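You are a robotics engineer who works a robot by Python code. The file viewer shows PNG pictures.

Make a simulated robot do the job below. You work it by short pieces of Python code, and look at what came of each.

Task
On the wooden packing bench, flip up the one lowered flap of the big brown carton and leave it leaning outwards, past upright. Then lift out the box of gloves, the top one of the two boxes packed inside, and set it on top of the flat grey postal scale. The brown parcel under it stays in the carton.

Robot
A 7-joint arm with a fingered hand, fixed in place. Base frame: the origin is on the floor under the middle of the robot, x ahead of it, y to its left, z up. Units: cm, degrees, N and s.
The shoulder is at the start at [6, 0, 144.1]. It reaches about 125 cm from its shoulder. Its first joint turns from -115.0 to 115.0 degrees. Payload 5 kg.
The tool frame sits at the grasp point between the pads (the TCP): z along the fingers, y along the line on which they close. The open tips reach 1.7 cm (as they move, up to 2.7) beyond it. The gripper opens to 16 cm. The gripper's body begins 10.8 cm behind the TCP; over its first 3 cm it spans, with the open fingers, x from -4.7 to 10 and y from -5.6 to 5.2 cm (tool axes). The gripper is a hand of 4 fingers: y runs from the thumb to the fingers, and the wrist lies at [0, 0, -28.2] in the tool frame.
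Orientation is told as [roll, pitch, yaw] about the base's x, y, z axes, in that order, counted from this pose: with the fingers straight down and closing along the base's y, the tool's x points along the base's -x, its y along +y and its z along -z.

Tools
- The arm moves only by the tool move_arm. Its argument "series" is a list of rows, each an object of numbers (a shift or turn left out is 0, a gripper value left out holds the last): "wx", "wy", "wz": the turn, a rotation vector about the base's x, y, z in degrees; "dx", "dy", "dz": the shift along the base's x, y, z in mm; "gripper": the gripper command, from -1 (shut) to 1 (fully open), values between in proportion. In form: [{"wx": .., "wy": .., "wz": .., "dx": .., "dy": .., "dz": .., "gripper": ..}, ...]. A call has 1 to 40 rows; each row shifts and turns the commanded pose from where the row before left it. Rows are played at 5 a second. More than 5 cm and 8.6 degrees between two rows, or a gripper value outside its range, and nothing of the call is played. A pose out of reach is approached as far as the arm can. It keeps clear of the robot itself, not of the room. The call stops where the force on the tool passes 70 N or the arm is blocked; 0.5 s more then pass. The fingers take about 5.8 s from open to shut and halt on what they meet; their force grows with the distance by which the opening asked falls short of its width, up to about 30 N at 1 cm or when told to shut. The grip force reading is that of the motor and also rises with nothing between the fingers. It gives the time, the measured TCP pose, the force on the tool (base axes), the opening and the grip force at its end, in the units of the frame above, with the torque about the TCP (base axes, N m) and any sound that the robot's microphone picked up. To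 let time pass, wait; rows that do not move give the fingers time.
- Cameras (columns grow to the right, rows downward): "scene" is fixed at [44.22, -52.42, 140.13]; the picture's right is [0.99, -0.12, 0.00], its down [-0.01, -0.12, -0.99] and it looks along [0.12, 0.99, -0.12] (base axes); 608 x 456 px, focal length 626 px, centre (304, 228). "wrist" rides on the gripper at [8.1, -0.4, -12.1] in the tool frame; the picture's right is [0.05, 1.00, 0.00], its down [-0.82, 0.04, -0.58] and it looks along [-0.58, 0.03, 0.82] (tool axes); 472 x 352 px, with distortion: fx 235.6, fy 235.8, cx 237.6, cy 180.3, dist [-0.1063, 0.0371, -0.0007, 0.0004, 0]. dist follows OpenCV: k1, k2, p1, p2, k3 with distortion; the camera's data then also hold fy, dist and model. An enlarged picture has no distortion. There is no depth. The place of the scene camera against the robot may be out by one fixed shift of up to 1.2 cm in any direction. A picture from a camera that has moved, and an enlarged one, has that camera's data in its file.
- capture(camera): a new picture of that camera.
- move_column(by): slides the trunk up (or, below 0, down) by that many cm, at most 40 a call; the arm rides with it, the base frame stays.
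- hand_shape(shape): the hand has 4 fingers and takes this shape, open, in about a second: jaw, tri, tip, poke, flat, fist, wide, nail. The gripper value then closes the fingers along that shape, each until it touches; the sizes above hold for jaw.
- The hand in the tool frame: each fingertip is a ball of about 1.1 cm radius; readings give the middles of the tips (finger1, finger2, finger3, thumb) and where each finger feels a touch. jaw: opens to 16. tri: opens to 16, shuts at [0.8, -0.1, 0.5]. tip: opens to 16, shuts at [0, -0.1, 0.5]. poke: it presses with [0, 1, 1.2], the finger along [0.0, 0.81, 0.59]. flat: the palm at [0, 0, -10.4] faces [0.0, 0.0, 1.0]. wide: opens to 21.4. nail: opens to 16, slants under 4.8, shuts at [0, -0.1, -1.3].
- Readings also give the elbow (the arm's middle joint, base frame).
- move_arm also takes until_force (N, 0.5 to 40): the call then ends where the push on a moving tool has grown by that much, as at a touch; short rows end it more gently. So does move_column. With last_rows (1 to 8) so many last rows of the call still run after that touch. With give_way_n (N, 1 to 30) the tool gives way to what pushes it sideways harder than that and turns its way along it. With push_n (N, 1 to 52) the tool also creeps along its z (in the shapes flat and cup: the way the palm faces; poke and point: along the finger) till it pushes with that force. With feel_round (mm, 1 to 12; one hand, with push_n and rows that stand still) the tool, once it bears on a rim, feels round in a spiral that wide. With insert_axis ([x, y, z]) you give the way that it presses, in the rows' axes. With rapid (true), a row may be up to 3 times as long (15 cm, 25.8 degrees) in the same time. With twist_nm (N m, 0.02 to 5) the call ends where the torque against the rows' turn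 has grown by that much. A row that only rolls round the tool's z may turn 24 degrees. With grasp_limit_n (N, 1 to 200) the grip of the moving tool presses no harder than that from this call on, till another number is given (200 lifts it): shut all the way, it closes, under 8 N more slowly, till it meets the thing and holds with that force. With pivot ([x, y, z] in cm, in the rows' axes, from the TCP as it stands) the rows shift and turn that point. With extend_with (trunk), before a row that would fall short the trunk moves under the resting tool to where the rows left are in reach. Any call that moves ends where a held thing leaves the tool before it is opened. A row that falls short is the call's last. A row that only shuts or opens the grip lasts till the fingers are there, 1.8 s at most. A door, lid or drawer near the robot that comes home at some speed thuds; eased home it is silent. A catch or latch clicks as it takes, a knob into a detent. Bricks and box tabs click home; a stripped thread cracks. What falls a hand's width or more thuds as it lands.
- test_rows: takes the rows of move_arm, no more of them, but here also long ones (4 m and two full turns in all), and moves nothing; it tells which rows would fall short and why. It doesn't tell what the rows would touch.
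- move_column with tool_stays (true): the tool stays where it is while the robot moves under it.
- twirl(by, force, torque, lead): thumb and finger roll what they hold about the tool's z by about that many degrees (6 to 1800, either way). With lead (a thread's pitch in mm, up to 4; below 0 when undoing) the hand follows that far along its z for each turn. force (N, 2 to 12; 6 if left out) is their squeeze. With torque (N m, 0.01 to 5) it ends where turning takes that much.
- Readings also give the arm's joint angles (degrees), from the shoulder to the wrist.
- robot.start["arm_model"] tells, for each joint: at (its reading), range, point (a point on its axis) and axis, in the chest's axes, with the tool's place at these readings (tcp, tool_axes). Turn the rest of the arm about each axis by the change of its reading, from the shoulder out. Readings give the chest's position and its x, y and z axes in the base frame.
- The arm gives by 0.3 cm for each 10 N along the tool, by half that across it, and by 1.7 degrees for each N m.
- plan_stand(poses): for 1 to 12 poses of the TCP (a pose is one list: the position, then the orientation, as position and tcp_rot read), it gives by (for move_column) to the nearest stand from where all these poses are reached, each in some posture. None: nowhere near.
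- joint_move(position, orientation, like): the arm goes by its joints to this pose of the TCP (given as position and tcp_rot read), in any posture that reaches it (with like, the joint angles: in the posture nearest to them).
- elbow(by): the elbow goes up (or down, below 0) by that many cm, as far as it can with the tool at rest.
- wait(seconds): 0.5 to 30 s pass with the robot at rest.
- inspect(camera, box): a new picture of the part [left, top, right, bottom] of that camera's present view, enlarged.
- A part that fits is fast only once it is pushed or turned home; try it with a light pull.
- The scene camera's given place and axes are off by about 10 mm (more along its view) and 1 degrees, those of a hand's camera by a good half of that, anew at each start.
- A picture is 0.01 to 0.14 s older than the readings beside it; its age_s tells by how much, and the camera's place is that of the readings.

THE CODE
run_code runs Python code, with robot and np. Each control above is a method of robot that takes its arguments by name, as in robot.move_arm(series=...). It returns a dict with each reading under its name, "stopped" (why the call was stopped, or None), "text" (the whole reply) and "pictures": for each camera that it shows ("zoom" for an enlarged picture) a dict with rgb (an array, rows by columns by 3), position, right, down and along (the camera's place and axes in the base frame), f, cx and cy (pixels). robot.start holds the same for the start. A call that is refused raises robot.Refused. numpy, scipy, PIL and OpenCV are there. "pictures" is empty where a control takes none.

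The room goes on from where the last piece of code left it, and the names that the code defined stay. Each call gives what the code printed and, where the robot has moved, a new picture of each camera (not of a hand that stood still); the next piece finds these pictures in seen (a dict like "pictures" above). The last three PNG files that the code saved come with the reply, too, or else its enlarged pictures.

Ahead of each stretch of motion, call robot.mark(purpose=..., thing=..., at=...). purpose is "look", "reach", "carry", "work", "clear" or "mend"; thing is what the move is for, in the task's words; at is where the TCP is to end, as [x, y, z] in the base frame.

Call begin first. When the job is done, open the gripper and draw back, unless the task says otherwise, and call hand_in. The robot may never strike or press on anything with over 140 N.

Request:
begin()

```text
The code runs in /workdir/runs/start0.
t: 0.0
position: [62.15, -6.04, 144.94]
tcp_rot: [-0.1, 0.0, 0.0]
ft_force: [0.3, -0.5, 0.0]
moment: [-0.01, 0.01, -0.03]
gripper_width: 16.0
grasp_force: 0.1
shape: jaw
fingertips: [[3.06, 9.04, 0.63], [0.04, 8.98, 0.7], [-2.99, 9.01, 0.77], [0.02, -9.16, 0.37]]
joint angles: [16.0, 11.9, 11.3, 108.0, -2.7, 60.4, -93.6]
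elbow: [20.16, -3.26, 192.07]
trunk travel left (down, up): [-79.6, 19.4]
chest position: [-0.02, -0.0, 144.18]
chest axes: [[1.0, 0.0, -0.0001], [0.0, 1.0, -0.0001], [0.0001, 0.0001, 1.0]]
at 0 s; pictures: scene, wrist
```

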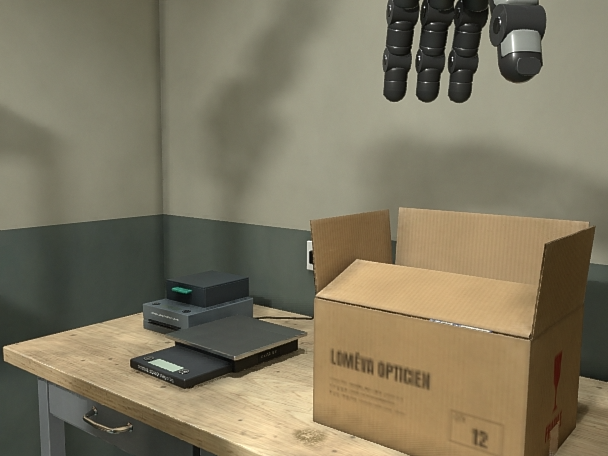

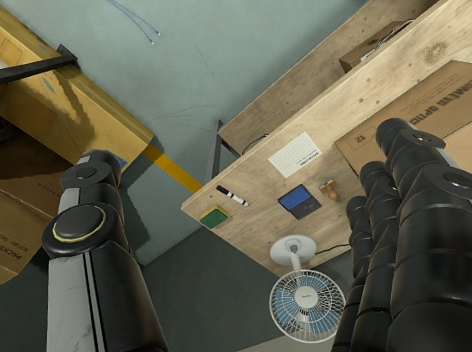

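```python
import json
s=robot.start
print(s.keys())
for k,v in s['pictures'].items():
    print(k,{a:b for a,b in v.items() if a!='rgb'})
print(s['arm_model'])
from PIL import Image
def save(rgb,name,sc=1):
    im=Image.fromarray(np.asarray(rgb).astype('uint8'))
    if sc!=1: im=im.resize((int(im.width*sc),int(im.height*sc)),Image.LANCZOS)
    im.save(name)
save(s['pictures']['scene']['rgb'],'s0.png',2)
save(s['pictures']['wrist']['rgb'],'w0.png',2.5)
r=robot.inspect(camera='scene',box=[290,180,608,456])
z=r['pictures']['zoom']; print({a:b for a,b in z.items() if a!='rgb'}, z['rgb'].shape)
save(z['rgb'],'z0.png',1.5)
```

```text
dict_keys(['stopped', 'text', 't', 'position', 'tcp_rot', 'ft_force', 'moment', 'gripper_width', 'grasp_force', 'shape', 'fingertips', 'joint angles', 'elbow', 'trunk travel left (down, up)', 'chest position', 'chest axes', 'pictures', 'arm_model'])
scene {'position': array([ 44.22, -52.42, 140.13]), 'right': array([ 0.9932, -0.1165,  0.    ]), 'down': array([-0.0144, -0.123 , -0.9923]), 'along': array([ 0.1156,  0.9855, -0.1239]), 'f': 626.4, 'cx': 304.0, 'cy': 228.0, 'age_s': 0.038}
wrist {'position': array([ 54.1 ,  -6.44, 157.09]), 'right': array([-0.0504,  0.9988,  0.0018]), 'down': array([0.8158, 0.0401, 0.577 ]), 'along': array([ 0.5762,  0.0306, -0.8167]), 'f': 235.6, 'cx': 237.6, 'cy': 180.3, 'fy': 235.8, 'dist': array([-0.1063,  0.0371, -0.0007,  0.0004,  0.    ]), 'model': 'radial', 'age_s': 0.041}
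{'at': [16.02, 11.86, 11.29, 107.98, -2.65, 60.41, -93.65], 'range': [[-112.0, 112.0], [-18.0, 155.0], [-147.0, 147.0], [2.0, 147.0], [-164.0, 164.0], [-115.0, 115.0], [-172.0, 172.0]], 'point': [[5.99, -0.01, -9.99], [5.99, -0.01, 0.01], [8.95, -0.86, 14.66], [20.06, -3.17, 47.99], [34.98, -4.33, 44.47], [62.17, -6.06, 29.0], [62.17, -6.06, 22.0]], 'axis': [[0.0001, 0.0001, -1.0], [0.276, 0.9612, 0.0001], [0.1974, -0.0568, 0.9787], [0.0864, 0.9954, 0.0403], [0.8679, -0.0554, -0.4937], [0.0637, 0.998, 0.0001], [0.0001, 0.0001, -1.0]], 'slides': [False, False, False, False, False, False, False], 'tcp': [62.17, -6.06, 0.82], 'tool_axes': [[-1.0, 0.0001, -0.0001], [0.0001, 1.0, 0.0001], [0.0001, 0.0001, -1.0]]}
{'position': array([ 44.22, -52.42, 140.13]), 'right': array([ 0.9932, -0.1165,  0.    ]), 'down': array([-0.0144, -0.123 , -0.9923]), 'along': array([ 0.1156,  0.9855, -0.1239]), 'f': 1035.0, 'cx': 105.7, 'cy': 79.3, 'age_s': 0.038} (456, 608, 3)
at 0 s; pictures: s0.png, w0.png, z0.png
```

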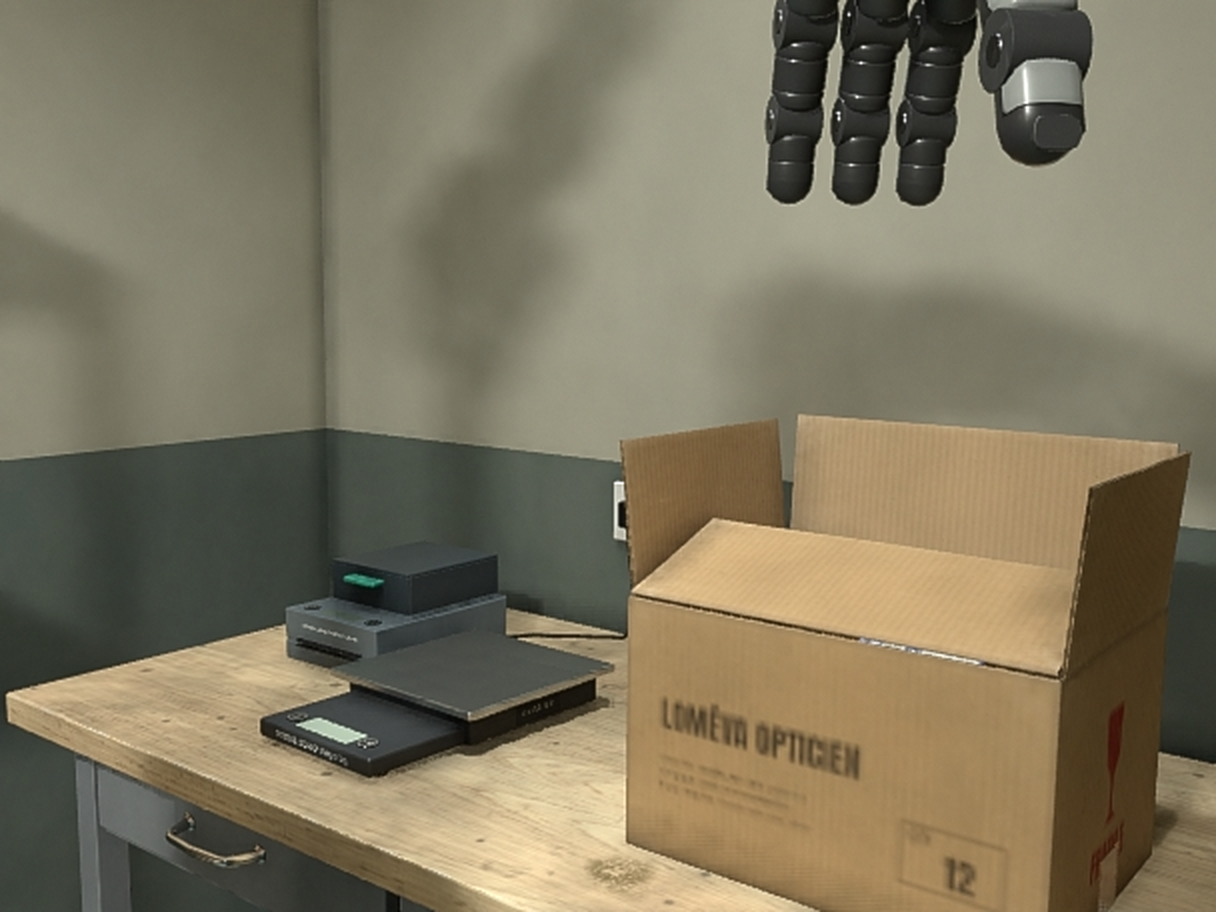

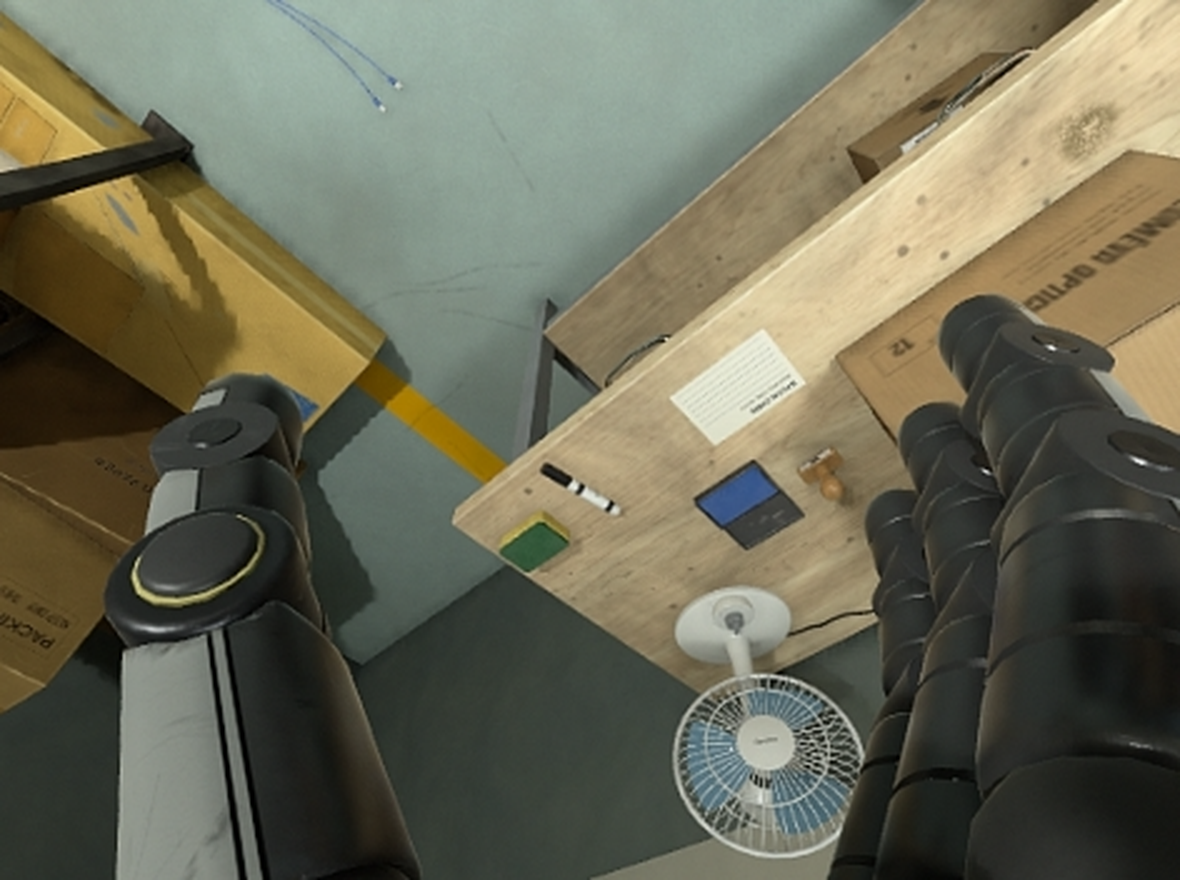

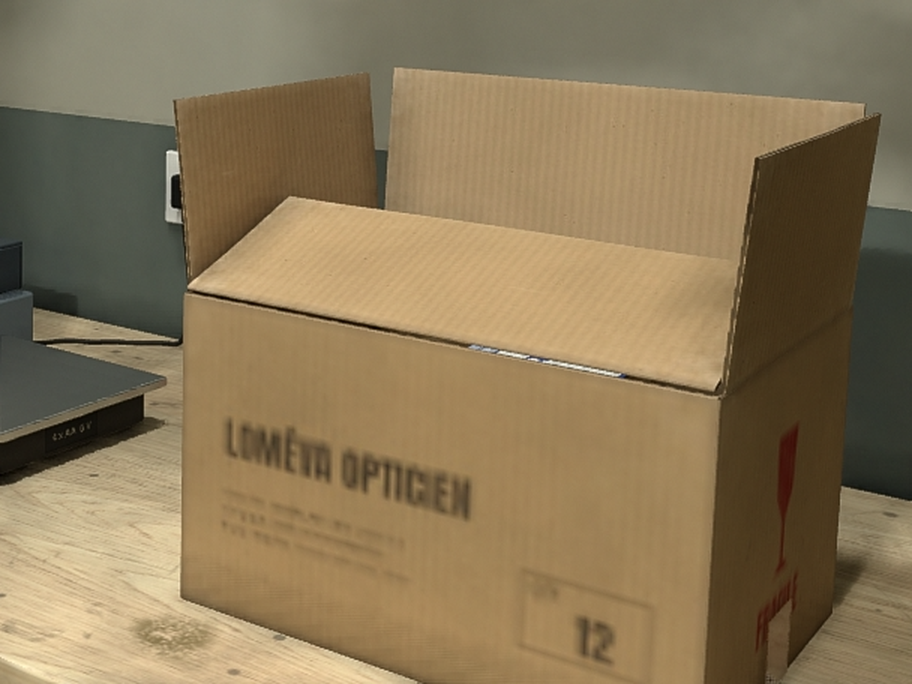

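```python
import cv2
from scipy.optimize import least_squares
from scipy.spatial.transform import Rotation as Rot
def ray(c,u,v):
    if 'dist' in c and c.get('dist') is not None:
        K=np.array([[c['f'],0,c['cx']],[0,c.get('fy',c['f']),c['cy']],[0,0,1.]])
        x,y=cv2.undistortPointsIter(np.array([[[u,v]]],float),K,np.array(c['dist'],float),None,None,(cv2.TERM_CRITERIA_COUNT|cv2.TERM_CRITERIA_EPS,100,1e-9))[0,0]
    else:
        x,y=(u-c['cx'])/c['f'],(v-c['cy'])/c['f']
    d=np.array(c['along'])+x*np.array(c['right'])+y*np.array(c['down'])
    return np.array(c['position'],float),d/np.linalg.norm(d)
def proj(c,P):
    P=np.atleast_2d(np.array(P,float))-c['position']
    X=np.stack([P@c['right'],P@c['down'],P@c['along']],1)
    if 'dist' in c and c.get('dist') is not None:
        K=np.array([[c['f'],0,c['cx']],[0,c.get('fy',c['f']),c['cy']],[0,0,1.]])
        return cv2.projectPoints(X,np.zeros(3),np.zeros(3),K,np.array(c['dist'],float))[0][:,0]
    return np.stack([c['cx']+c['f']*X[:,0]/X[:,2],c['cy']+c['f']*X[:,1]/X[:,2]],1)
def tri(*rays):
    A=np.zeros((3,3));b=np.zeros(3)
    for o,d in rays:
        M=np.eye(3)-np.outer(d,d);A+=M;b+=M@o
    p=np.linalg.solve(A,b)
    return p,[round(float(np.linalg.norm(np.cross(p-o,d))),2) for o,d in rays]
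def onz(c,u,v,z):
    o,d=ray(c,u,v);return o+d*(z-o[2])/d[2]
np.set_printoptions(precision=2,suppress=True)
S0=s['pictures']['scene'];W0=s['pictures']['wrist']
print(tri(ray(S0,313.3,421),ray(W0,452,60)))
print(tri(ray(S0,309,436),ray(W0,435,52)))
def zoom(cam,box,name,sc=1.5):
    z=robot.inspect(camera=cam,box=box)['pictures']['zoom'];save(z['rgb'],name,sc);return z
Z1=zoom('scene',[300,195,420,315],'z1.png',2)
Z2=zoom('scene',[488,210,608,350],'z2.png',2)
Z3=zoom('wrist',[312,30,472,190],'z3.png',2)
for z in (Z1,Z2,Z3): print({a:b for a,b in z.items() if a!='rgb'}, z['rgb'].shape)
```

```text
(array([58.06, 48.62, 94.18]), [0.39, 0.39])
(array([56.64, 43.28, 94.09]), [0.38, 0.38])
{'position': array([ 44.22, -52.42, 140.13]), 'right': array([ 0.99, -0.12,  0.  ]), 'down': array([-0.01, -0.12, -0.99]), 'along': array([ 0.12,  0.99, -0.12]), 'f': 2380.4, 'cx': 91.2, 'cy': 125.4, 'age_s': 0.038} (456, 608, 3)
{'position': array([ 44.22, -52.42, 140.13]), 'right': array([ 0.99, -0.12,  0.  ]), 'down': array([-0.01, -0.12, -0.99]), 'along': array([ 0.12,  0.99, -0.12]), 'f': 2040.4, 'cx': -382.2, 'cy': 58.6, 'age_s': 0.038} (456, 608, 3)
{'position': array([ 54.1 ,  -6.44, 157.09]), 'right': array([-0.05,  1.  ,  0.  ]), 'down': array([0.82, 0.04, 0.58]), 'along': array([ 0.58,  0.03, -0.82]), 'f': 479.5, 'cx': -64.8, 'cy': 328.9, 'age_s': 0.041} (351, 472, 3)
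at 0 s; pictures: z1.png, z2.png, z3.png
```

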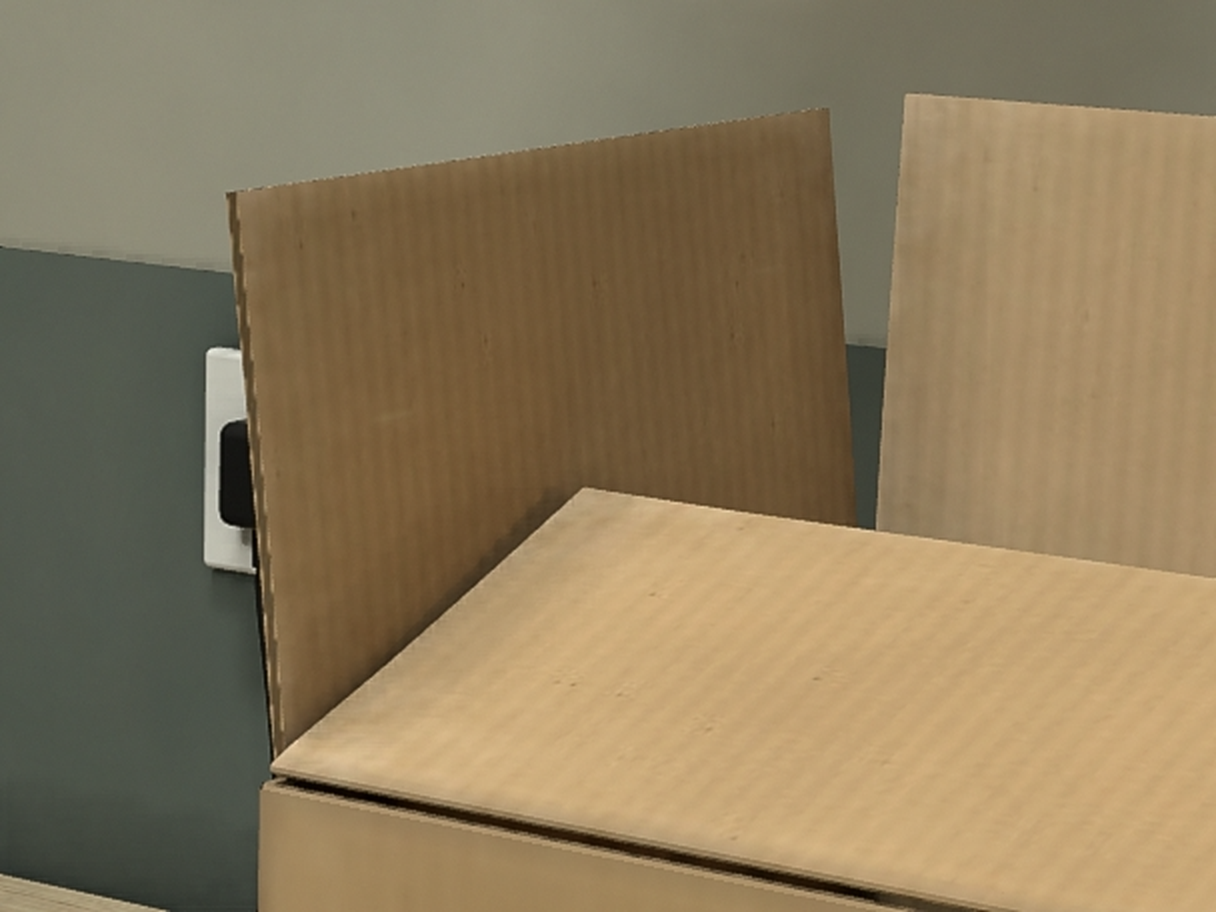

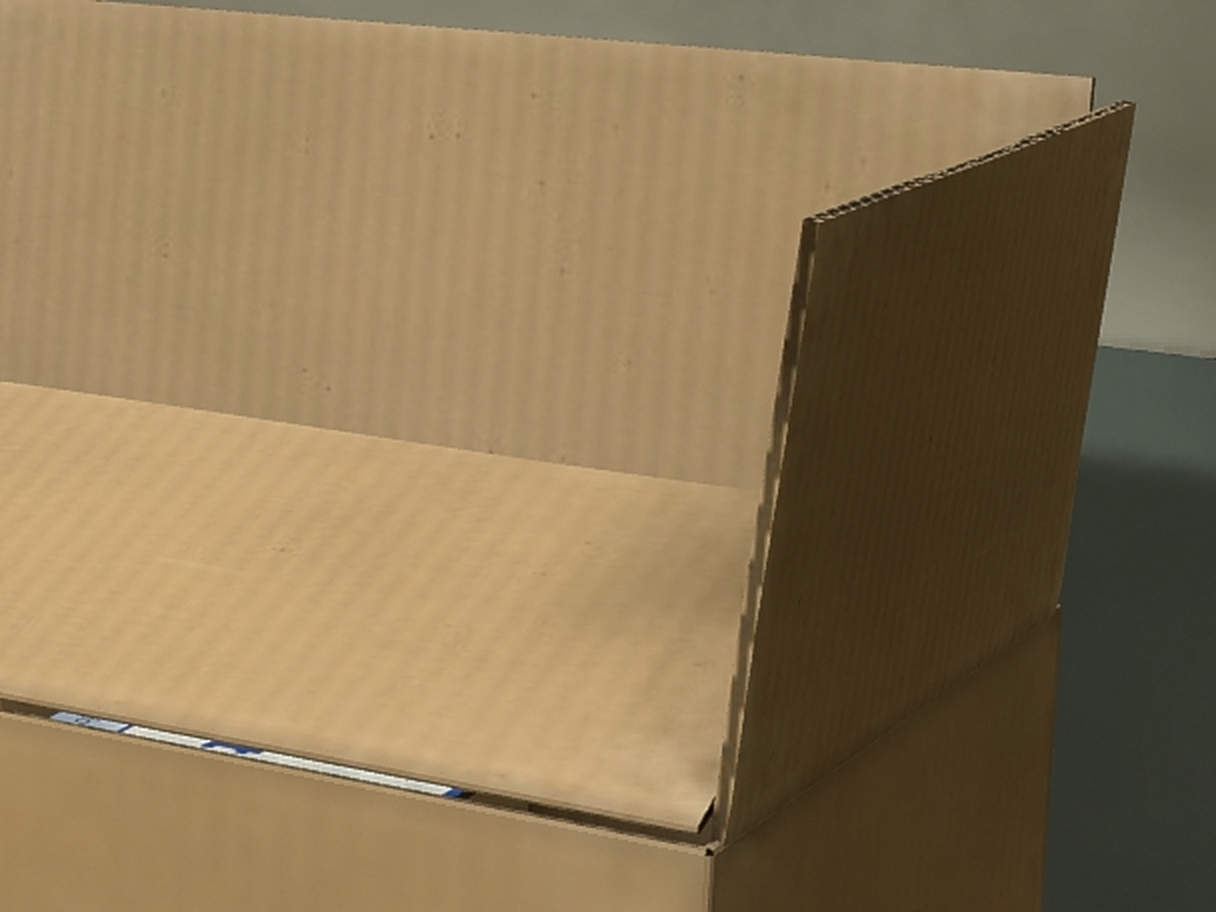

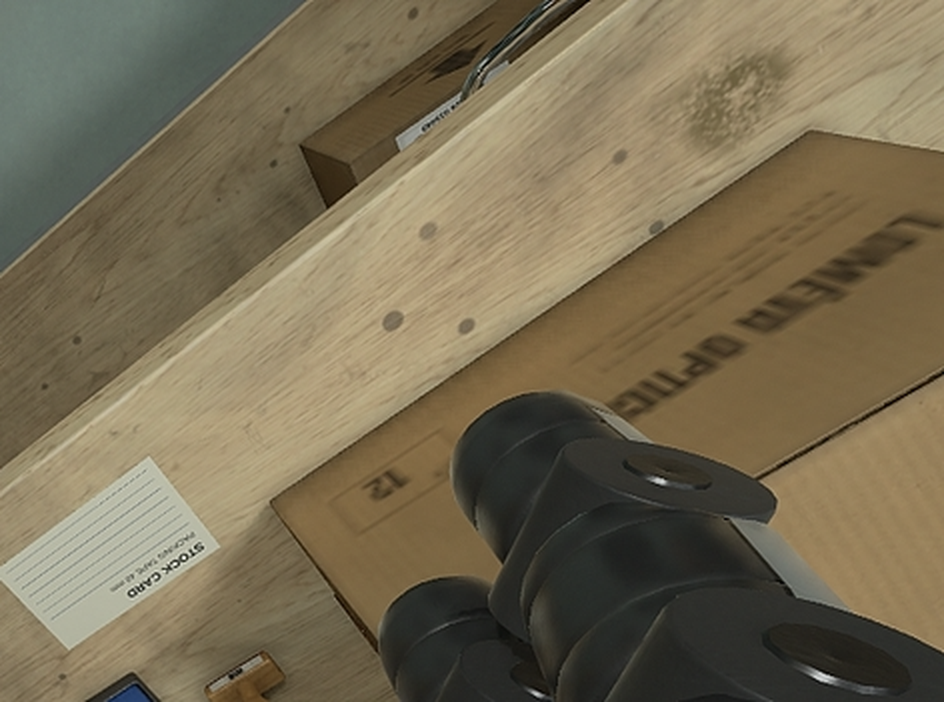

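```python
Z0=z if False else None
Z0=dict(S0); Z0.update(f=1035.0,cx=105.7,cy=79.3)
def model(p):
    x,y,z0,yaw,L,W,H,F,af,al,ab,ar,F2=p
    A=np.array([x,y,z0]);t=np.radians(yaw)
    U=np.array([np.cos(t),np.sin(t),0]);V=np.array([-np.sin(t),np.cos(t),0]);Zz=np.array([0,0,1.])
    def P(u,v,w): return A+u*U+v*V+w*Zz
    c=lambda a:np.cos(np.radians(a));sn=lambda a:np.sin(np.radians(a))
    g=0.5
    return dict(A0=P(0,0,0),B0=P(L,0,0),C0=P(L,W,0),A1=P(0,0,H),B1=P(L,0,H),C1=P(L,W,H),D1=P(0,W,H),
      fL=P(g,F*c(af),H+0.4+F*sn(af)),fR=P(L-g,F*c(af),H+0.4+F*sn(af)),
      lF=P(F2*c(al),g,H+F2*sn(al)),lB=P(F2*c(al),W-g,H+F2*sn(al)),
      bL=P(g,W-F*c(ab),H+F*sn(ab)),bR=P(L-g,W-F*c(ab),H+F*sn(ab)),
      rF=P(L-F2*c(ar),g,H+F2*sn(ar)),rB=P(L-F2*c(ar),W-g,H+F2*sn(ar)))
obs=[(Z0,'A0',181/1.5,598/1.5),(Z0,'C0',832/1.5,611/1.5),
(Z1,'A1',262/2,785/2),(Z1,'fL',584/2,488/2),(Z1,'lF',231/2,192/2),(Z1,'lB',828/2,108/2),(Z1,'bL',906/2,94/2),
(Z2,'B1',711/2,853/2),(Z2,'C1',1060/2,606/2),(Z2,'bR',1093/2,77/2),(Z2,'rF',812/2,220/2),(Z2,'rB',1130/2,102/2),
(Z3,'A0',811/2,130/2),(Z3,'B0',271/2,502/2)]
def res(p):
    m=model(p);return np.concatenate([(proj(c,m[k])[0]-[u,v])/c['f']*1000 for c,k,u,v in obs])
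r=least_squares(res,[58,48.6,94,-50,36,26,22,13,20,95,95,95,13])
print(r.x,np.round(r.fun,1))
pm=r.x
for k,v in model(pm).items(): print(k,v)
Z4=zoom('scene',[120,260,320,400],'z4.png',2)
```

```text
[ 58.25  49.04  93.58 -44.54  35.51  26.22  21.59  13.29  22.23  96.68
  94.29  95.14  13.1 ] [ 5.2  3.5  1.2 -0.5  3.4  3.2  4.3 -1.   1.4  2.9 -1.2  2.2  2.8  3.2
  1.3 -2.3 -0.9 -1.8 -4.4 -0.5  0.5 -2.   0.2 -2.1  3.8 -4.3 -3.  -0.7]
A0 [58.25 49.04 93.58]
B0 [83.56 24.14 93.58]
C0 [101.95  42.82  93.58]
A1 [ 58.25  49.04 115.17]
B1 [ 83.56  24.14 115.17]
C1 [101.95  42.82 115.17]
D1 [ 76.64  67.73 115.17]
fL [ 67.23  57.46 120.6 ]
fR [ 91.83  33.25 120.6 ]
lF [ 57.51  50.47 128.18]
lB [ 75.2   68.45 128.18]
bL [ 77.69  68.09 128.42]
bR [102.29  43.88 128.42]
rF [ 84.74  23.67 128.22]
rB [102.44  41.64 128.22]
at 0 s; pictures: z4.png
```

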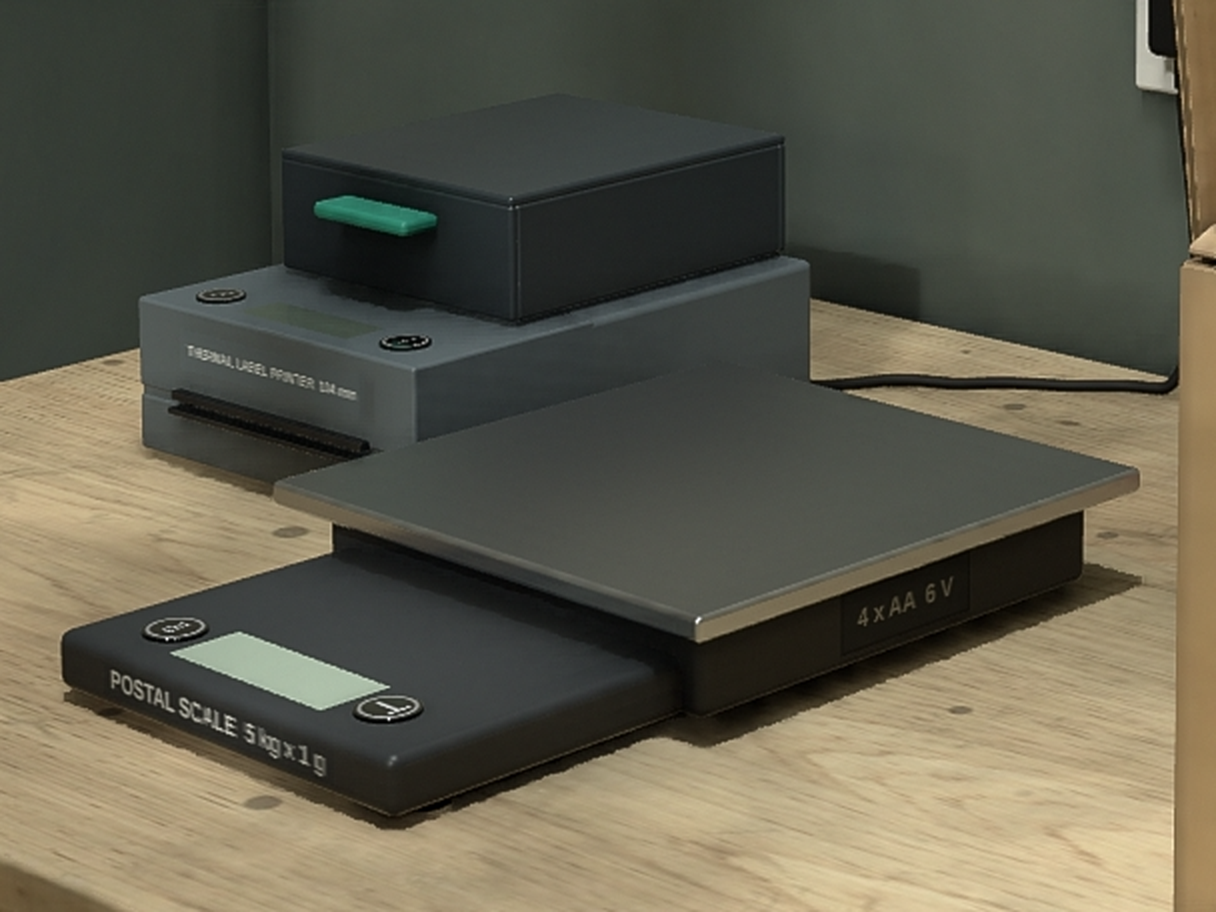

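```python
for zt in (98,99):
    c=[onz(Z4,u/2,v/2,zt) for u,v in [(274,484),(698,618),(1139,468),(735,367)]]
    print(zt,np.array(c),np.mean(c,0),[round(np.linalg.norm(c[i]-c[(i+1)%4]),1) for i in range(4)])
print(onz(Z4,695/2,718/2,94.2),onz(Z4,1082/2,578/2,94.2))
R0=np.diag([-1.,1,-1]);Zz=np.array([0,0,1.])
def Rof(rpy): return Rot.from_euler('xyz',rpy,degrees=True).as_matrix()@R0
def rpyof(R): return Rot.from_matrix(R@R0.T).as_euler('xyz',degrees=True)
def setframe(p):
    global A,U,V
    t=np.radians(p[3]);A=np.array([p[0],p[1],0]);U=np.array([np.cos(t),np.sin(t),0]);V=np.array([-np.sin(t),np.cos(t),0])
setframe(pm)
def C(u,v,z): return A+u*U+v*V+z*Zz
def toC(P): P=np.array(P)-A;return np.array([P@U,P@V,P@Zz])
def Rt(t):
    t=np.radians(t);y=V*np.cos(t)-Zz*np.sin(t);z=-Zz*np.cos(t)-V*np.sin(t);return np.stack([np.cross(y,z),y,z],1)
TIP=np.array([0,9.0,0.7])
def tip_pose(u,v,z,t):
    R=Rt(t);return C(u,v,z)-R@TIP,R
last=s
def cur(): return np.array(last['position'],float),Rof(last['tcp_rot'])
from scipy.interpolate import PchipInterpolator
def path(wps,step=3.0,rstep=5.5,grips=None,g0=None,start=None,ease=True):
    p0,Rs=start or cur()
    P=[p0]+[np.array(w[0],float) for w in wps];Rr=[Rs]+[w[1] for w in wps]
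    rv=[Rot.from_matrix(R@Rs.T).as_rotvec() for R in Rr]
    d=[max(np.linalg.norm(P[i+1]-P[i])/step,np.degrees(Rot.from_matrix(Rr[i+1]@Rr[i].T).magnitude())/rstep,1e-3) for i in range(len(wps))]
    T=np.concatenate([[0],np.cumsum(d)])
    fp=PchipInterpolator(T,np.array(P));fr=PchipInterpolator(T,np.array(rv))
    n=int(np.ceil(T[-1]))+(2 if ease else 0)
    w=np.ones(n)
    if ease and n>=4: w[0]=w[-1]=0.33;w[1]=w[-2]=0.67
    ts=np.concatenate([[0],np.cumsum(w)])/w.sum()*T[-1]
    rows=[]
    for a,b in zip(ts[:-1],ts[1:]):
        dp=(fp(b)-fp(a))*10;dr=np.degrees((Rot.from_rotvec(fr(b))*Rot.from_rotvec(fr(a)).inv()).as_rotvec())
        row=dict(dx=float(dp[0]),dy=float(dp[1]),dz=float(dp[2]),wx=float(dr[0]),wy=float(dr[1]),wz=float(dr[2]))
        if grips is not None: row['gripper']=float(np.clip(np.interp(b,T,[g0]+list(grips)),-1,1))
        rows.append(row)
    return rows
def go(rows,**k):
    global last
    last=robot.move_arm(series=rows,**k);print(last['text']);return last
um=17.75
w1=tip_pose(um,18,131,33)
print(w1[0],rpyof(w1[1]))
wps=[w1,tip_pose(um,15,118,33),tip_pose(um,11,117,33),tip_pose(um,6,124,25),tip_pose(um,0,126,15),tip_pose(um,-7,123,0)]
rows=path(wps,step=4.5,rstep=8);print(len(rows))
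print(robot.test_rows(series=rows)['text'])
print(robot.plan_stand(poses=[list(w[0])+list(rpyof(w[1])) for w in wps]+[list(C(um,13,107))+[0,0,-44.5],[47,73,101,0,0,-44.5]])['text'])
```

```text
98 [[ 28.8   90.09  98.  ]
 [ 44.59  72.69  98.  ]
 [ 61.51  88.37  98.  ]
 [ 46.39 105.    98.  ]] [45.32 89.04 98.  ] [np.float64(23.5), np.float64(23.1), np.float64(22.5), np.float64(23.1)]
99 [[ 29.17  86.71  99.  ]
 [ 44.58  69.72  99.  ]
 [ 61.1   85.02  99.  ]
 [ 46.34 101.26  99.  ]] [45.3  85.68 99.  ] [np.float64(22.9), np.float64(22.5), np.float64(21.9), np.float64(22.5)]
[44.45 73.52 94.2 ] [59.16 86.94 94.2 ]
[ 78.5   44.31 136.49] [-33.     0.   -44.54]
24
would fall short: row 10, 11, 12, 13, 14, 15, 16 (row 10: joint 6 at its end (1 is at the shoulder); short by 2.9 cm and 3.0 degrees; another posture of the arm reaches the last pose; with extend_with the robot looks for a place from which the rows are in reach)
fingertips at the last pose, as now bent (base frame): [[63.9, 33.7, 123.0], [66.0, 31.6, 123.0], [68.2, 29.5, 123.0], [53.3, 18.7, 123.3]]
by: None
at 0 s; pictures: scene, wrist
```

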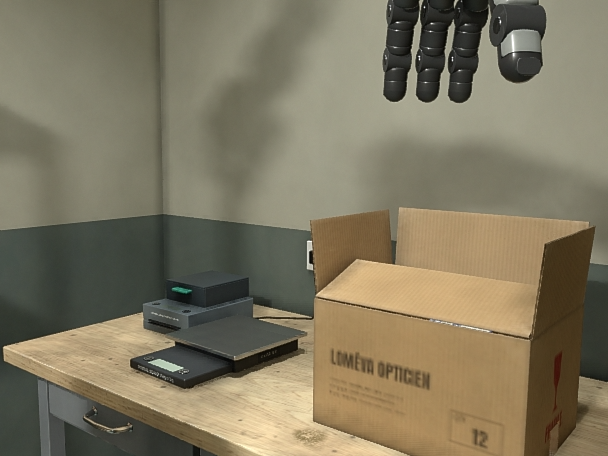

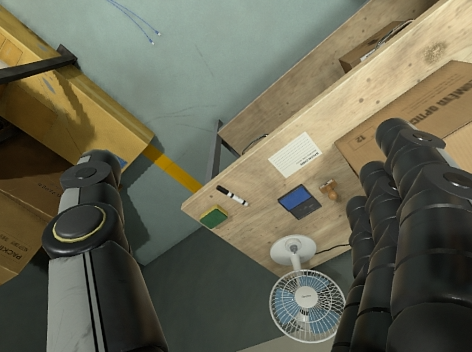

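```python
for t in (20,24,28):
    wps=[tip_pose(um,16.5,131,t-8),tip_pose(um,15.2,118,t),tip_pose(um,12,117,t),tip_pose(um,6,124,t),tip_pose(um,0,126,15),tip_pose(um,-7,123,0)]
    rows=path(wps,step=4.5,rstep=8)
    print(t,robot.test_rows(series=rows)['text'].split('\n')[0])
for P in ([45.3,88,103],[44.5,86,103],[43.5,84,103]):
  for t in (0,-5,-10):
    print(P,t,robot.plan_stand(poses=[P+list(rpyof(Rt(t)))])['text'], robot.plan_stand(poses=[P+list(rpyof(Rt(t))),list(C(um,13,107))+list(rpyof(Rt(t))),list(C(um,13,138))+list(rpyof(Rt(t)))])['text'])
am=s['arm_model'];pts=np.array(am['point']);print(np.linalg.norm(pts[3]-pts[1]),np.linalg.norm(pts[5]-pts[3]))
```

```text
20 every row is in reach
24 every row is in reach
28 every row is in reach
[45.3, 88, 103] 0 by: None by: None
[45.3, 88, 103] -5 by: None by: None
[45.3, 88, 103] -10 by: None by: None
[44.5, 86, 103] 0 by: None by: None
[44.5, 86, 103] -5 by: None by: None
[44.5, 86, 103] -10 by: -10.0 by: 0.0
[43.5, 84, 103] 0 by: None by: None
[43.5, 84, 103] -5 by: -10.0 by: 0.0
[43.5, 84, 103] -10 by: -10.0 by: 0.0
50.100208582400136 46.28416899977788
at 0 s; pictures: scene, wrist
```

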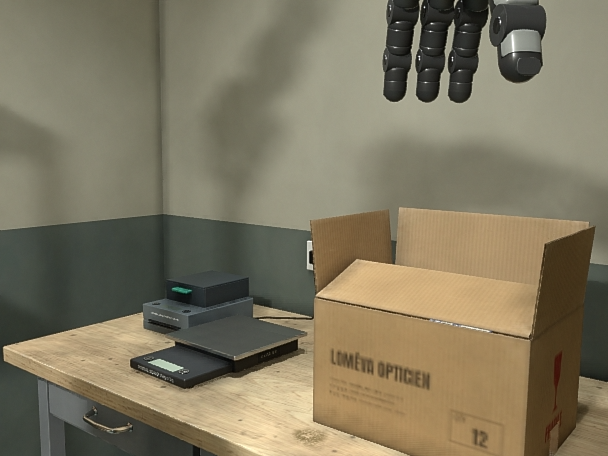

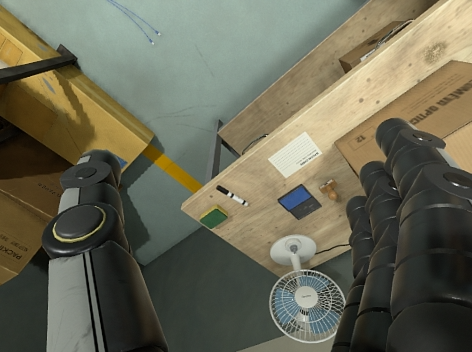

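```python
w1=tip_pose(um,16.5,130,19)
robot.mark(purpose="reach",thing="lowered flap of the big brown carton",at=[float(x) for x in tip_pose(um,15,117.5,27)[0]])
rows=path([w1],step=3.8);print(len(rows))
go(rows)
```

```text
16
t: 3.8
position: [76.73, 42.38, 133.79]
tcp_rot: [-18.9, -0.1, -44.6]
ft_force: [-0.3, -0.5, -1.2]
moment: [0.01, -0.06, -0.02]
gripper_width: 16.0
grasp_force: 0.1
shape: jaw
fingertips: [[3.01, 8.98, 0.58], [0.01, 9.05, 0.66], [-2.97, 8.99, 0.65], [0.02, -9.16, 0.37]]
joint angles: [-29.7, 59.8, 7.8, 42.3, -10.4, 96.9, -10.3]
elbow: [45.06, 23.07, 165.74]
joints allow a turn about the tool's z of: [200.0, -170.0]
trunk travel left (down, up): [-79.6, 19.4]
chest position: [-0.03, -0.0, 144.18]
chest axes: [[1.0, 0.0, 0.0], [0.0, 1.0, 0.0], [0.0, 0.0, 1.0]]
at 4 s; pictures: scene, wrist
```

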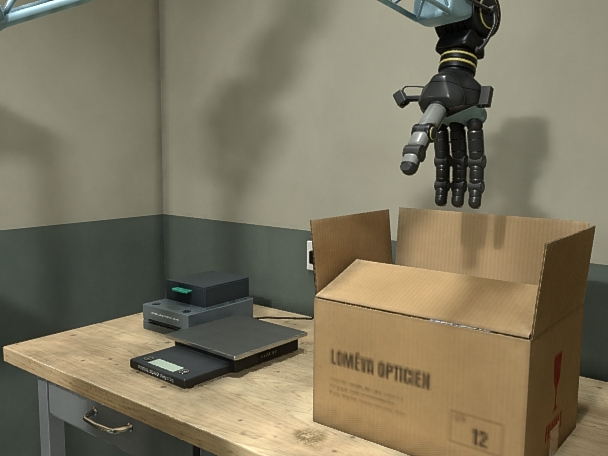

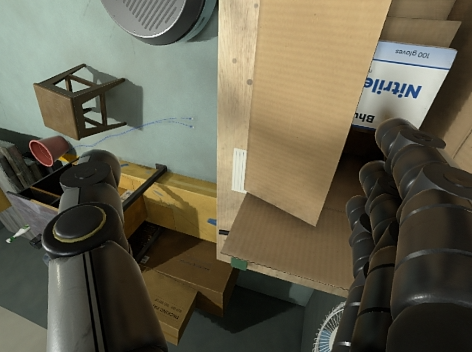

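```python
W1=seen['wrist'];S1=seen['scene'];L1=last
from PIL import ImageDraw
def overlay(c,pts,name,sc=2.5,lines=()):
    im=Image.fromarray(np.asarray(c['rgb']).astype('uint8'));im=im.resize((int(im.width*sc),int(im.height*sc)),Image.LANCZOS);d=ImageDraw.Draw(im)
    for k,P in pts.items():
        u,v=proj(c,P)[0]*sc
        if abs(u)<5000 and abs(v)<5000: d.ellipse([u-3,v-3,u+3,v+3],outline='red');d.text((u+4,v),k,fill='red')
    for a,b in lines:
        q=proj(c,np.linspace(pts[a],pts[b],20))*sc
        d.line([tuple(x) for x in q],fill='lime')
    im.save(name)
overlay(W1,model(pm),'w1.png',lines=[('fL','fR'),('A1','B1'),('rF','rB')])
Z5=zoom('wrist',[200,0,472,300],'z5.png',2.5)
Z6=zoom('scene',[380,70,520,220],'z6.png',2)
print({a:b for a,b in Z5.items() if a!='rgb'})
```

```text
{'position': array([ 73.39,  50.55, 145.4 ]), 'right': array([ 0.63,  0.71, -0.33]), 'down': array([ 0.74, -0.41,  0.53]), 'along': array([ 0.24, -0.58, -0.78]), 'f': 256.0, 'cx': 185.3, 'cy': 209.7, 'age_s': 0.03}
at 4 s; pictures: w1.png, z5.png, z6.png
```

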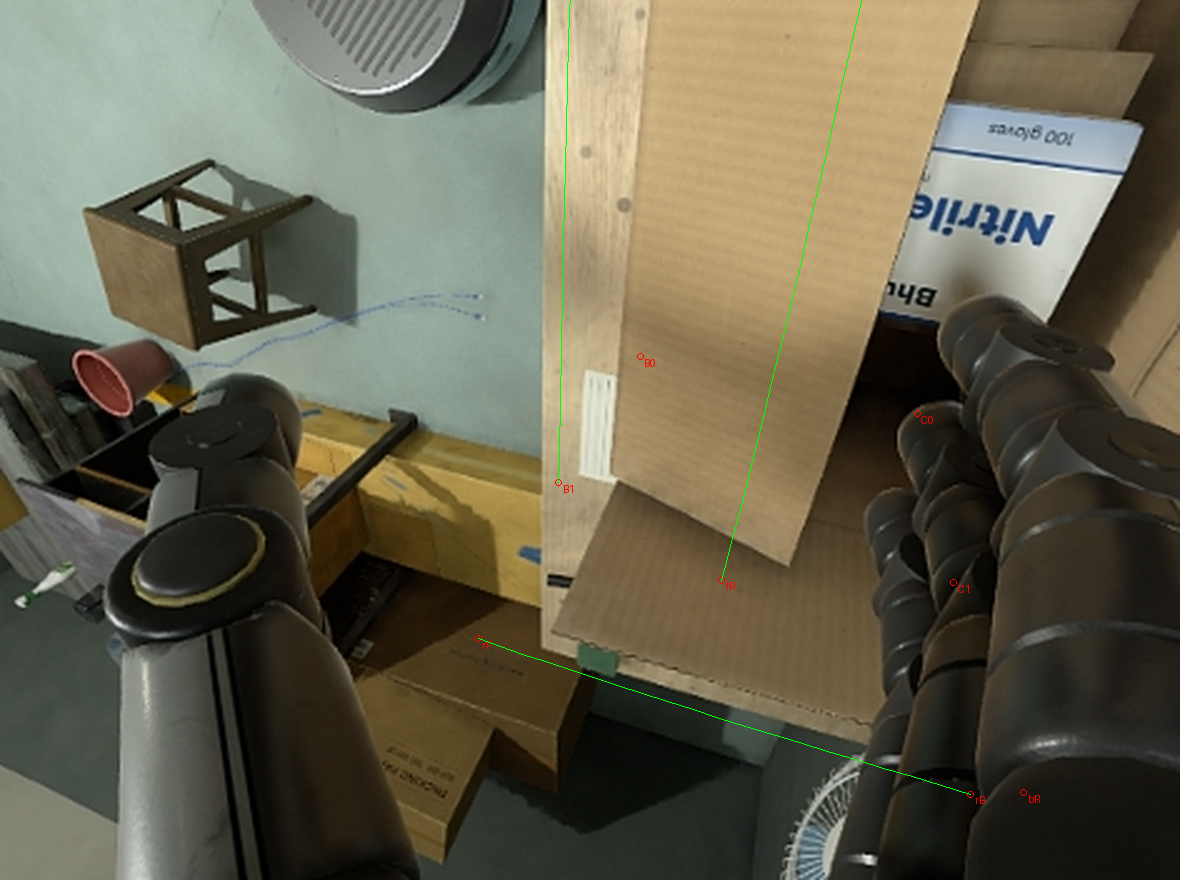

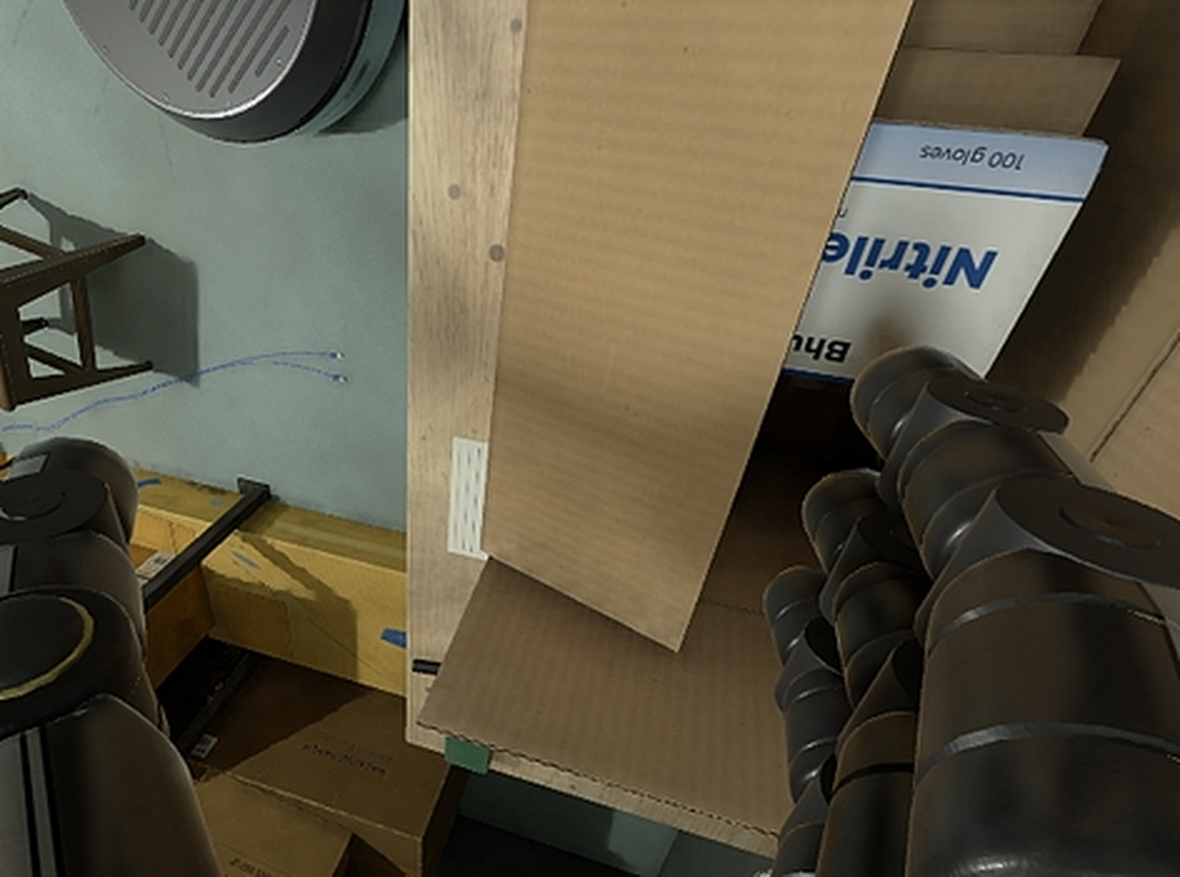

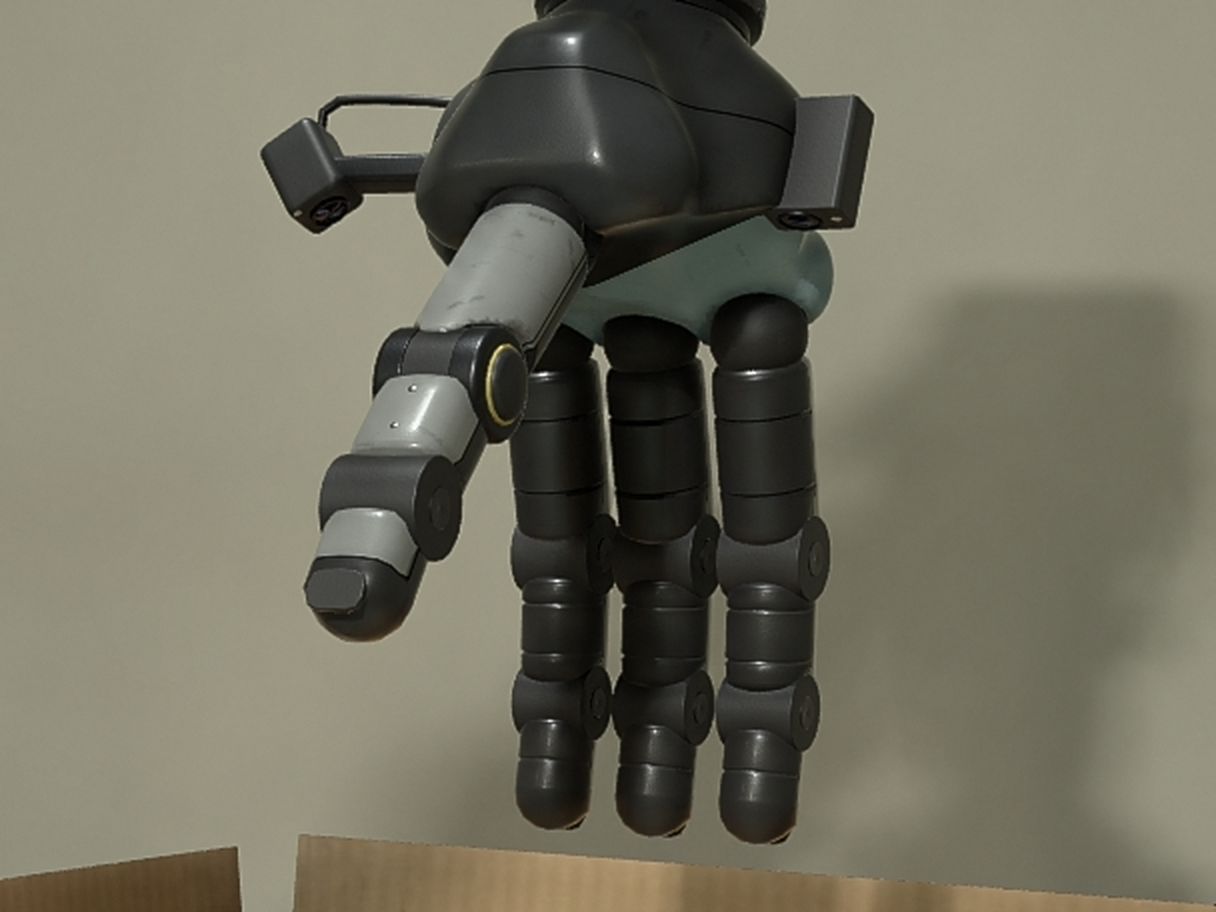

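```python
def fixcam(c,kind,e):
    M=np.stack([c['right'],c['down'],c['along']],1).astype(float)
    ee=e[:6] if kind=='s' else e[6:12]
    M2=M@Rot.from_rotvec(np.radians(ee[3:])).as_matrix()
    d=dict(c);d.update(position=np.array(c['position'])+M@ee[:3],right=M2[:,0],down=M2[:,1],along=M2[:,2]);return d
def tipsW(L): 
    R=Rof(L['tcp_rot']);return np.array(L['position'])+np.array(L['fingertips'])@R.T
obs2=[(c,'s' if c is not Z3 else 'w',k,u,v) for c,k,u,v in obs]+[(Z5,'w','fR',678/2.5,652/2.5),(Z5,'w','rF',418/2.5,724/2.5),(Z5,'w','B1',487/2.5,555/2.5)]
known=[(S0,'s',P,u/2,v/2) for P,(u,v) in zip(tipsW(s),[(789,181),(855,182),(920,183),(1037,128)])]+[(Z6,'s',P,u/2,v/2) for P,(u,v) in zip(tipsW(L1),[(553,794),(655,799),(759,805),(365,590)])]
tab=[[(Z3,'w',620/2,157/2),(Z5,'w',516/2.5,26/2.5),(Z0,'s',258/1.5,665/1.5)],
[(Z3,'w',393/2,320/2),(Z5,'w',497/2.5,253/2.5)],[(Z3,'w',428/2,231/2),(Z5,'w',454/2.5,192/2.5)],
[(Z3,'w',149/2,457/2),(Z5,'w',454/2.5,437/2.5)],[(Z3,'w',657/2,228/2),(Z0,'s',280/1.5,636/1.5)]]
lines=[(Z5,'w','fL','fR',913/2.5,0),(Z5,'w','fL','fR',800/2.5,318/2.5),(Z5,'w','A1','B1',527/2.5,0),(Z3,'w','A1','B1',940/2,373/2),(Z3,'w','A1','B1',762/2,478/2),(Z2,'s','fL','fR',0,381/2),(Z2,'s','fL','fR',755/2,490/2),(Z5,'w','D1','C1',1093/2.5,460/2.5),(Z5,'w','D1','C1',1178/2.5,335/2.5)]
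def res2(q):
    p=q[:13];e=q[13:25];T=q[25:].reshape(-1,2);m=model(p);out=[]
    for c,kd,k,u,v in obs2: out+=list((proj(fixcam(c,kd,e),m[k])[0]-[u,v])/c['f']/(0.002 if kd=='s' else 0.005))
    for c,kd,P,u,v in known: out+=list((proj(fixcam(c,kd,e),P)[0]-[u,v])/c['f']/0.002)
    for t,o in zip(T,tab):
        for c,kd,u,v in o: out+=list((proj(fixcam(c,kd,e),[t[0],t[1],p[2]])[0]-[u,v])/c['f']/(0.001 if kd=='s' else 0.003))
    for c,kd,a,b,u,v in lines:
        o,d=ray(fixcam(c,kd,e),u,v);n=np.cross(m[a]-o,m[b]-o);out.append(d@n/np.linalg.norm(n)/(0.002 if kd=='s' else 0.007))
    out+=list(e/np.array([1,1,1.5,.8,.8,.8,.4,.4,.5,.5,.5,.5]))
    return np.array(out)
q0=np.concatenate([pm,np.zeros(12)]+[onz(o[0][0],o[0][2],o[0][3],94)[:2] for o in tab])
r=least_squares(res2,q0);pm2=r.x[:13];E=r.x[13:25]
print(pm2,E,np.round(r.fun,1));print(np.sqrt(np.diag(np.linalg.inv(r.jac.T@r.jac)))[:25])
m=model(pm2);m.update({f't{i}':P for i,P in enumerate(tipsW(L1))})
overlay(fixcam(W1,'w',E),m,'w1.png',lines=[('fL','fR'),('A1','B1'),('rF','rB'),('D1','C1')])
setframe(pm2)
for k,v in m.items(): print(k,v,toC(v))
```

```text
[ 59.16  53.24  90.42 -44.73  37.65  27.08  22.46  13.58  20.44  95.61
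  95.3   93.93  13.49] [ 0.13  0.69 -0.33 -0.46  0.19 -0.29 -0.04 -0.36  0.54 -0.47  0.56  0.94] [ 1.  -0.9  0.3 -0.6  0.6 -0.1  0.8  0.1  0.9  0.7 -0.9  0.3  0.4  1.3
  1.8 -0.9  0.2 -0.8 -0.7  1.1  0.2  0.2 -0.2 -0.3  1.2 -2.  -0.3  0.
  1.3 -0.3 -1.5  0.1 -1.3 -1.5 -0.4  0.5 -0.5  1.1 -0.7  1.8  0.8 -1.4
  0.4 -0.8  0.3 -0.2  0.1 -0.3  0.1 -0.3 -0.9  3.1  2.   1.4 -4.2  1.
  0.   0.6 -0.4 -0.3 -0.1  0.5 -0.3 -0.4  0.   0.3 -0.2 -0.2  0.3 -3.
  1.9 -0.7 -0.1 -0.  -0.1 -0.3 -0.5  0.3  0.9 -0.1  0.3  0.1  0.7 -0.2
 -0.6  0.2 -0.4 -0.1 -0.9  1.1 -0.9  1.1  1.9]
[0.18 0.36 0.22 0.3  0.23 0.24 0.15 0.14 0.69 1.12 2.42 0.67 0.15 0.19
 0.2  0.41 0.13 0.11 0.16 0.3  0.25 0.26 0.3  0.21 0.23]
A0 [59.16 53.24 90.42] [ 0.    0.   90.42]
B0 [85.92 26.75 90.42] [37.65 -0.   90.42]
C0 [104.97  45.98  90.42] [37.65 27.08 90.42]
A1 [ 59.16  53.24 112.88] [  0.     0.   112.88]
B1 [ 85.92  26.75 112.88] [ 37.65  -0.   112.88]
C1 [104.97  45.98 112.88] [ 37.65  27.08 112.88]
D1 [ 78.22  72.48 112.88] [  0.    27.08 112.88]
fL [ 68.48  61.94 118.02] [  0.5   12.73 118.02]
fR [ 94.52  36.14 118.02] [ 37.15  12.73 118.02]
lF [ 58.58  54.53 126.31] [ -1.32   0.5  126.31]
lB [ 76.93  73.05 126.31] [ -1.32  26.58 126.31]
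bL [ 79.46  73.02 126.4 ] [  0.5   28.33 126.4 ]
bR [105.5   47.23 126.4 ] [ 37.15  28.33 126.4 ]
rF [ 86.92  26.45 126.34] [ 38.58   0.5  126.34]
rB [105.28  44.98 126.34] [ 38.58  26.58 126.34]
t0 [ 80.42  50.4  130.33] [ 17.1   12.94 130.33]
t1 [ 82.59  48.33 130.23] [ 20.1   12.99 130.23]
t2 [ 84.67  46.2  130.27] [ 23.08  12.94 130.27]
t3 [ 70.54  36.14 136.41] [ 20.12  -4.14 136.41]
at 4 s; pictures: w1.png
```

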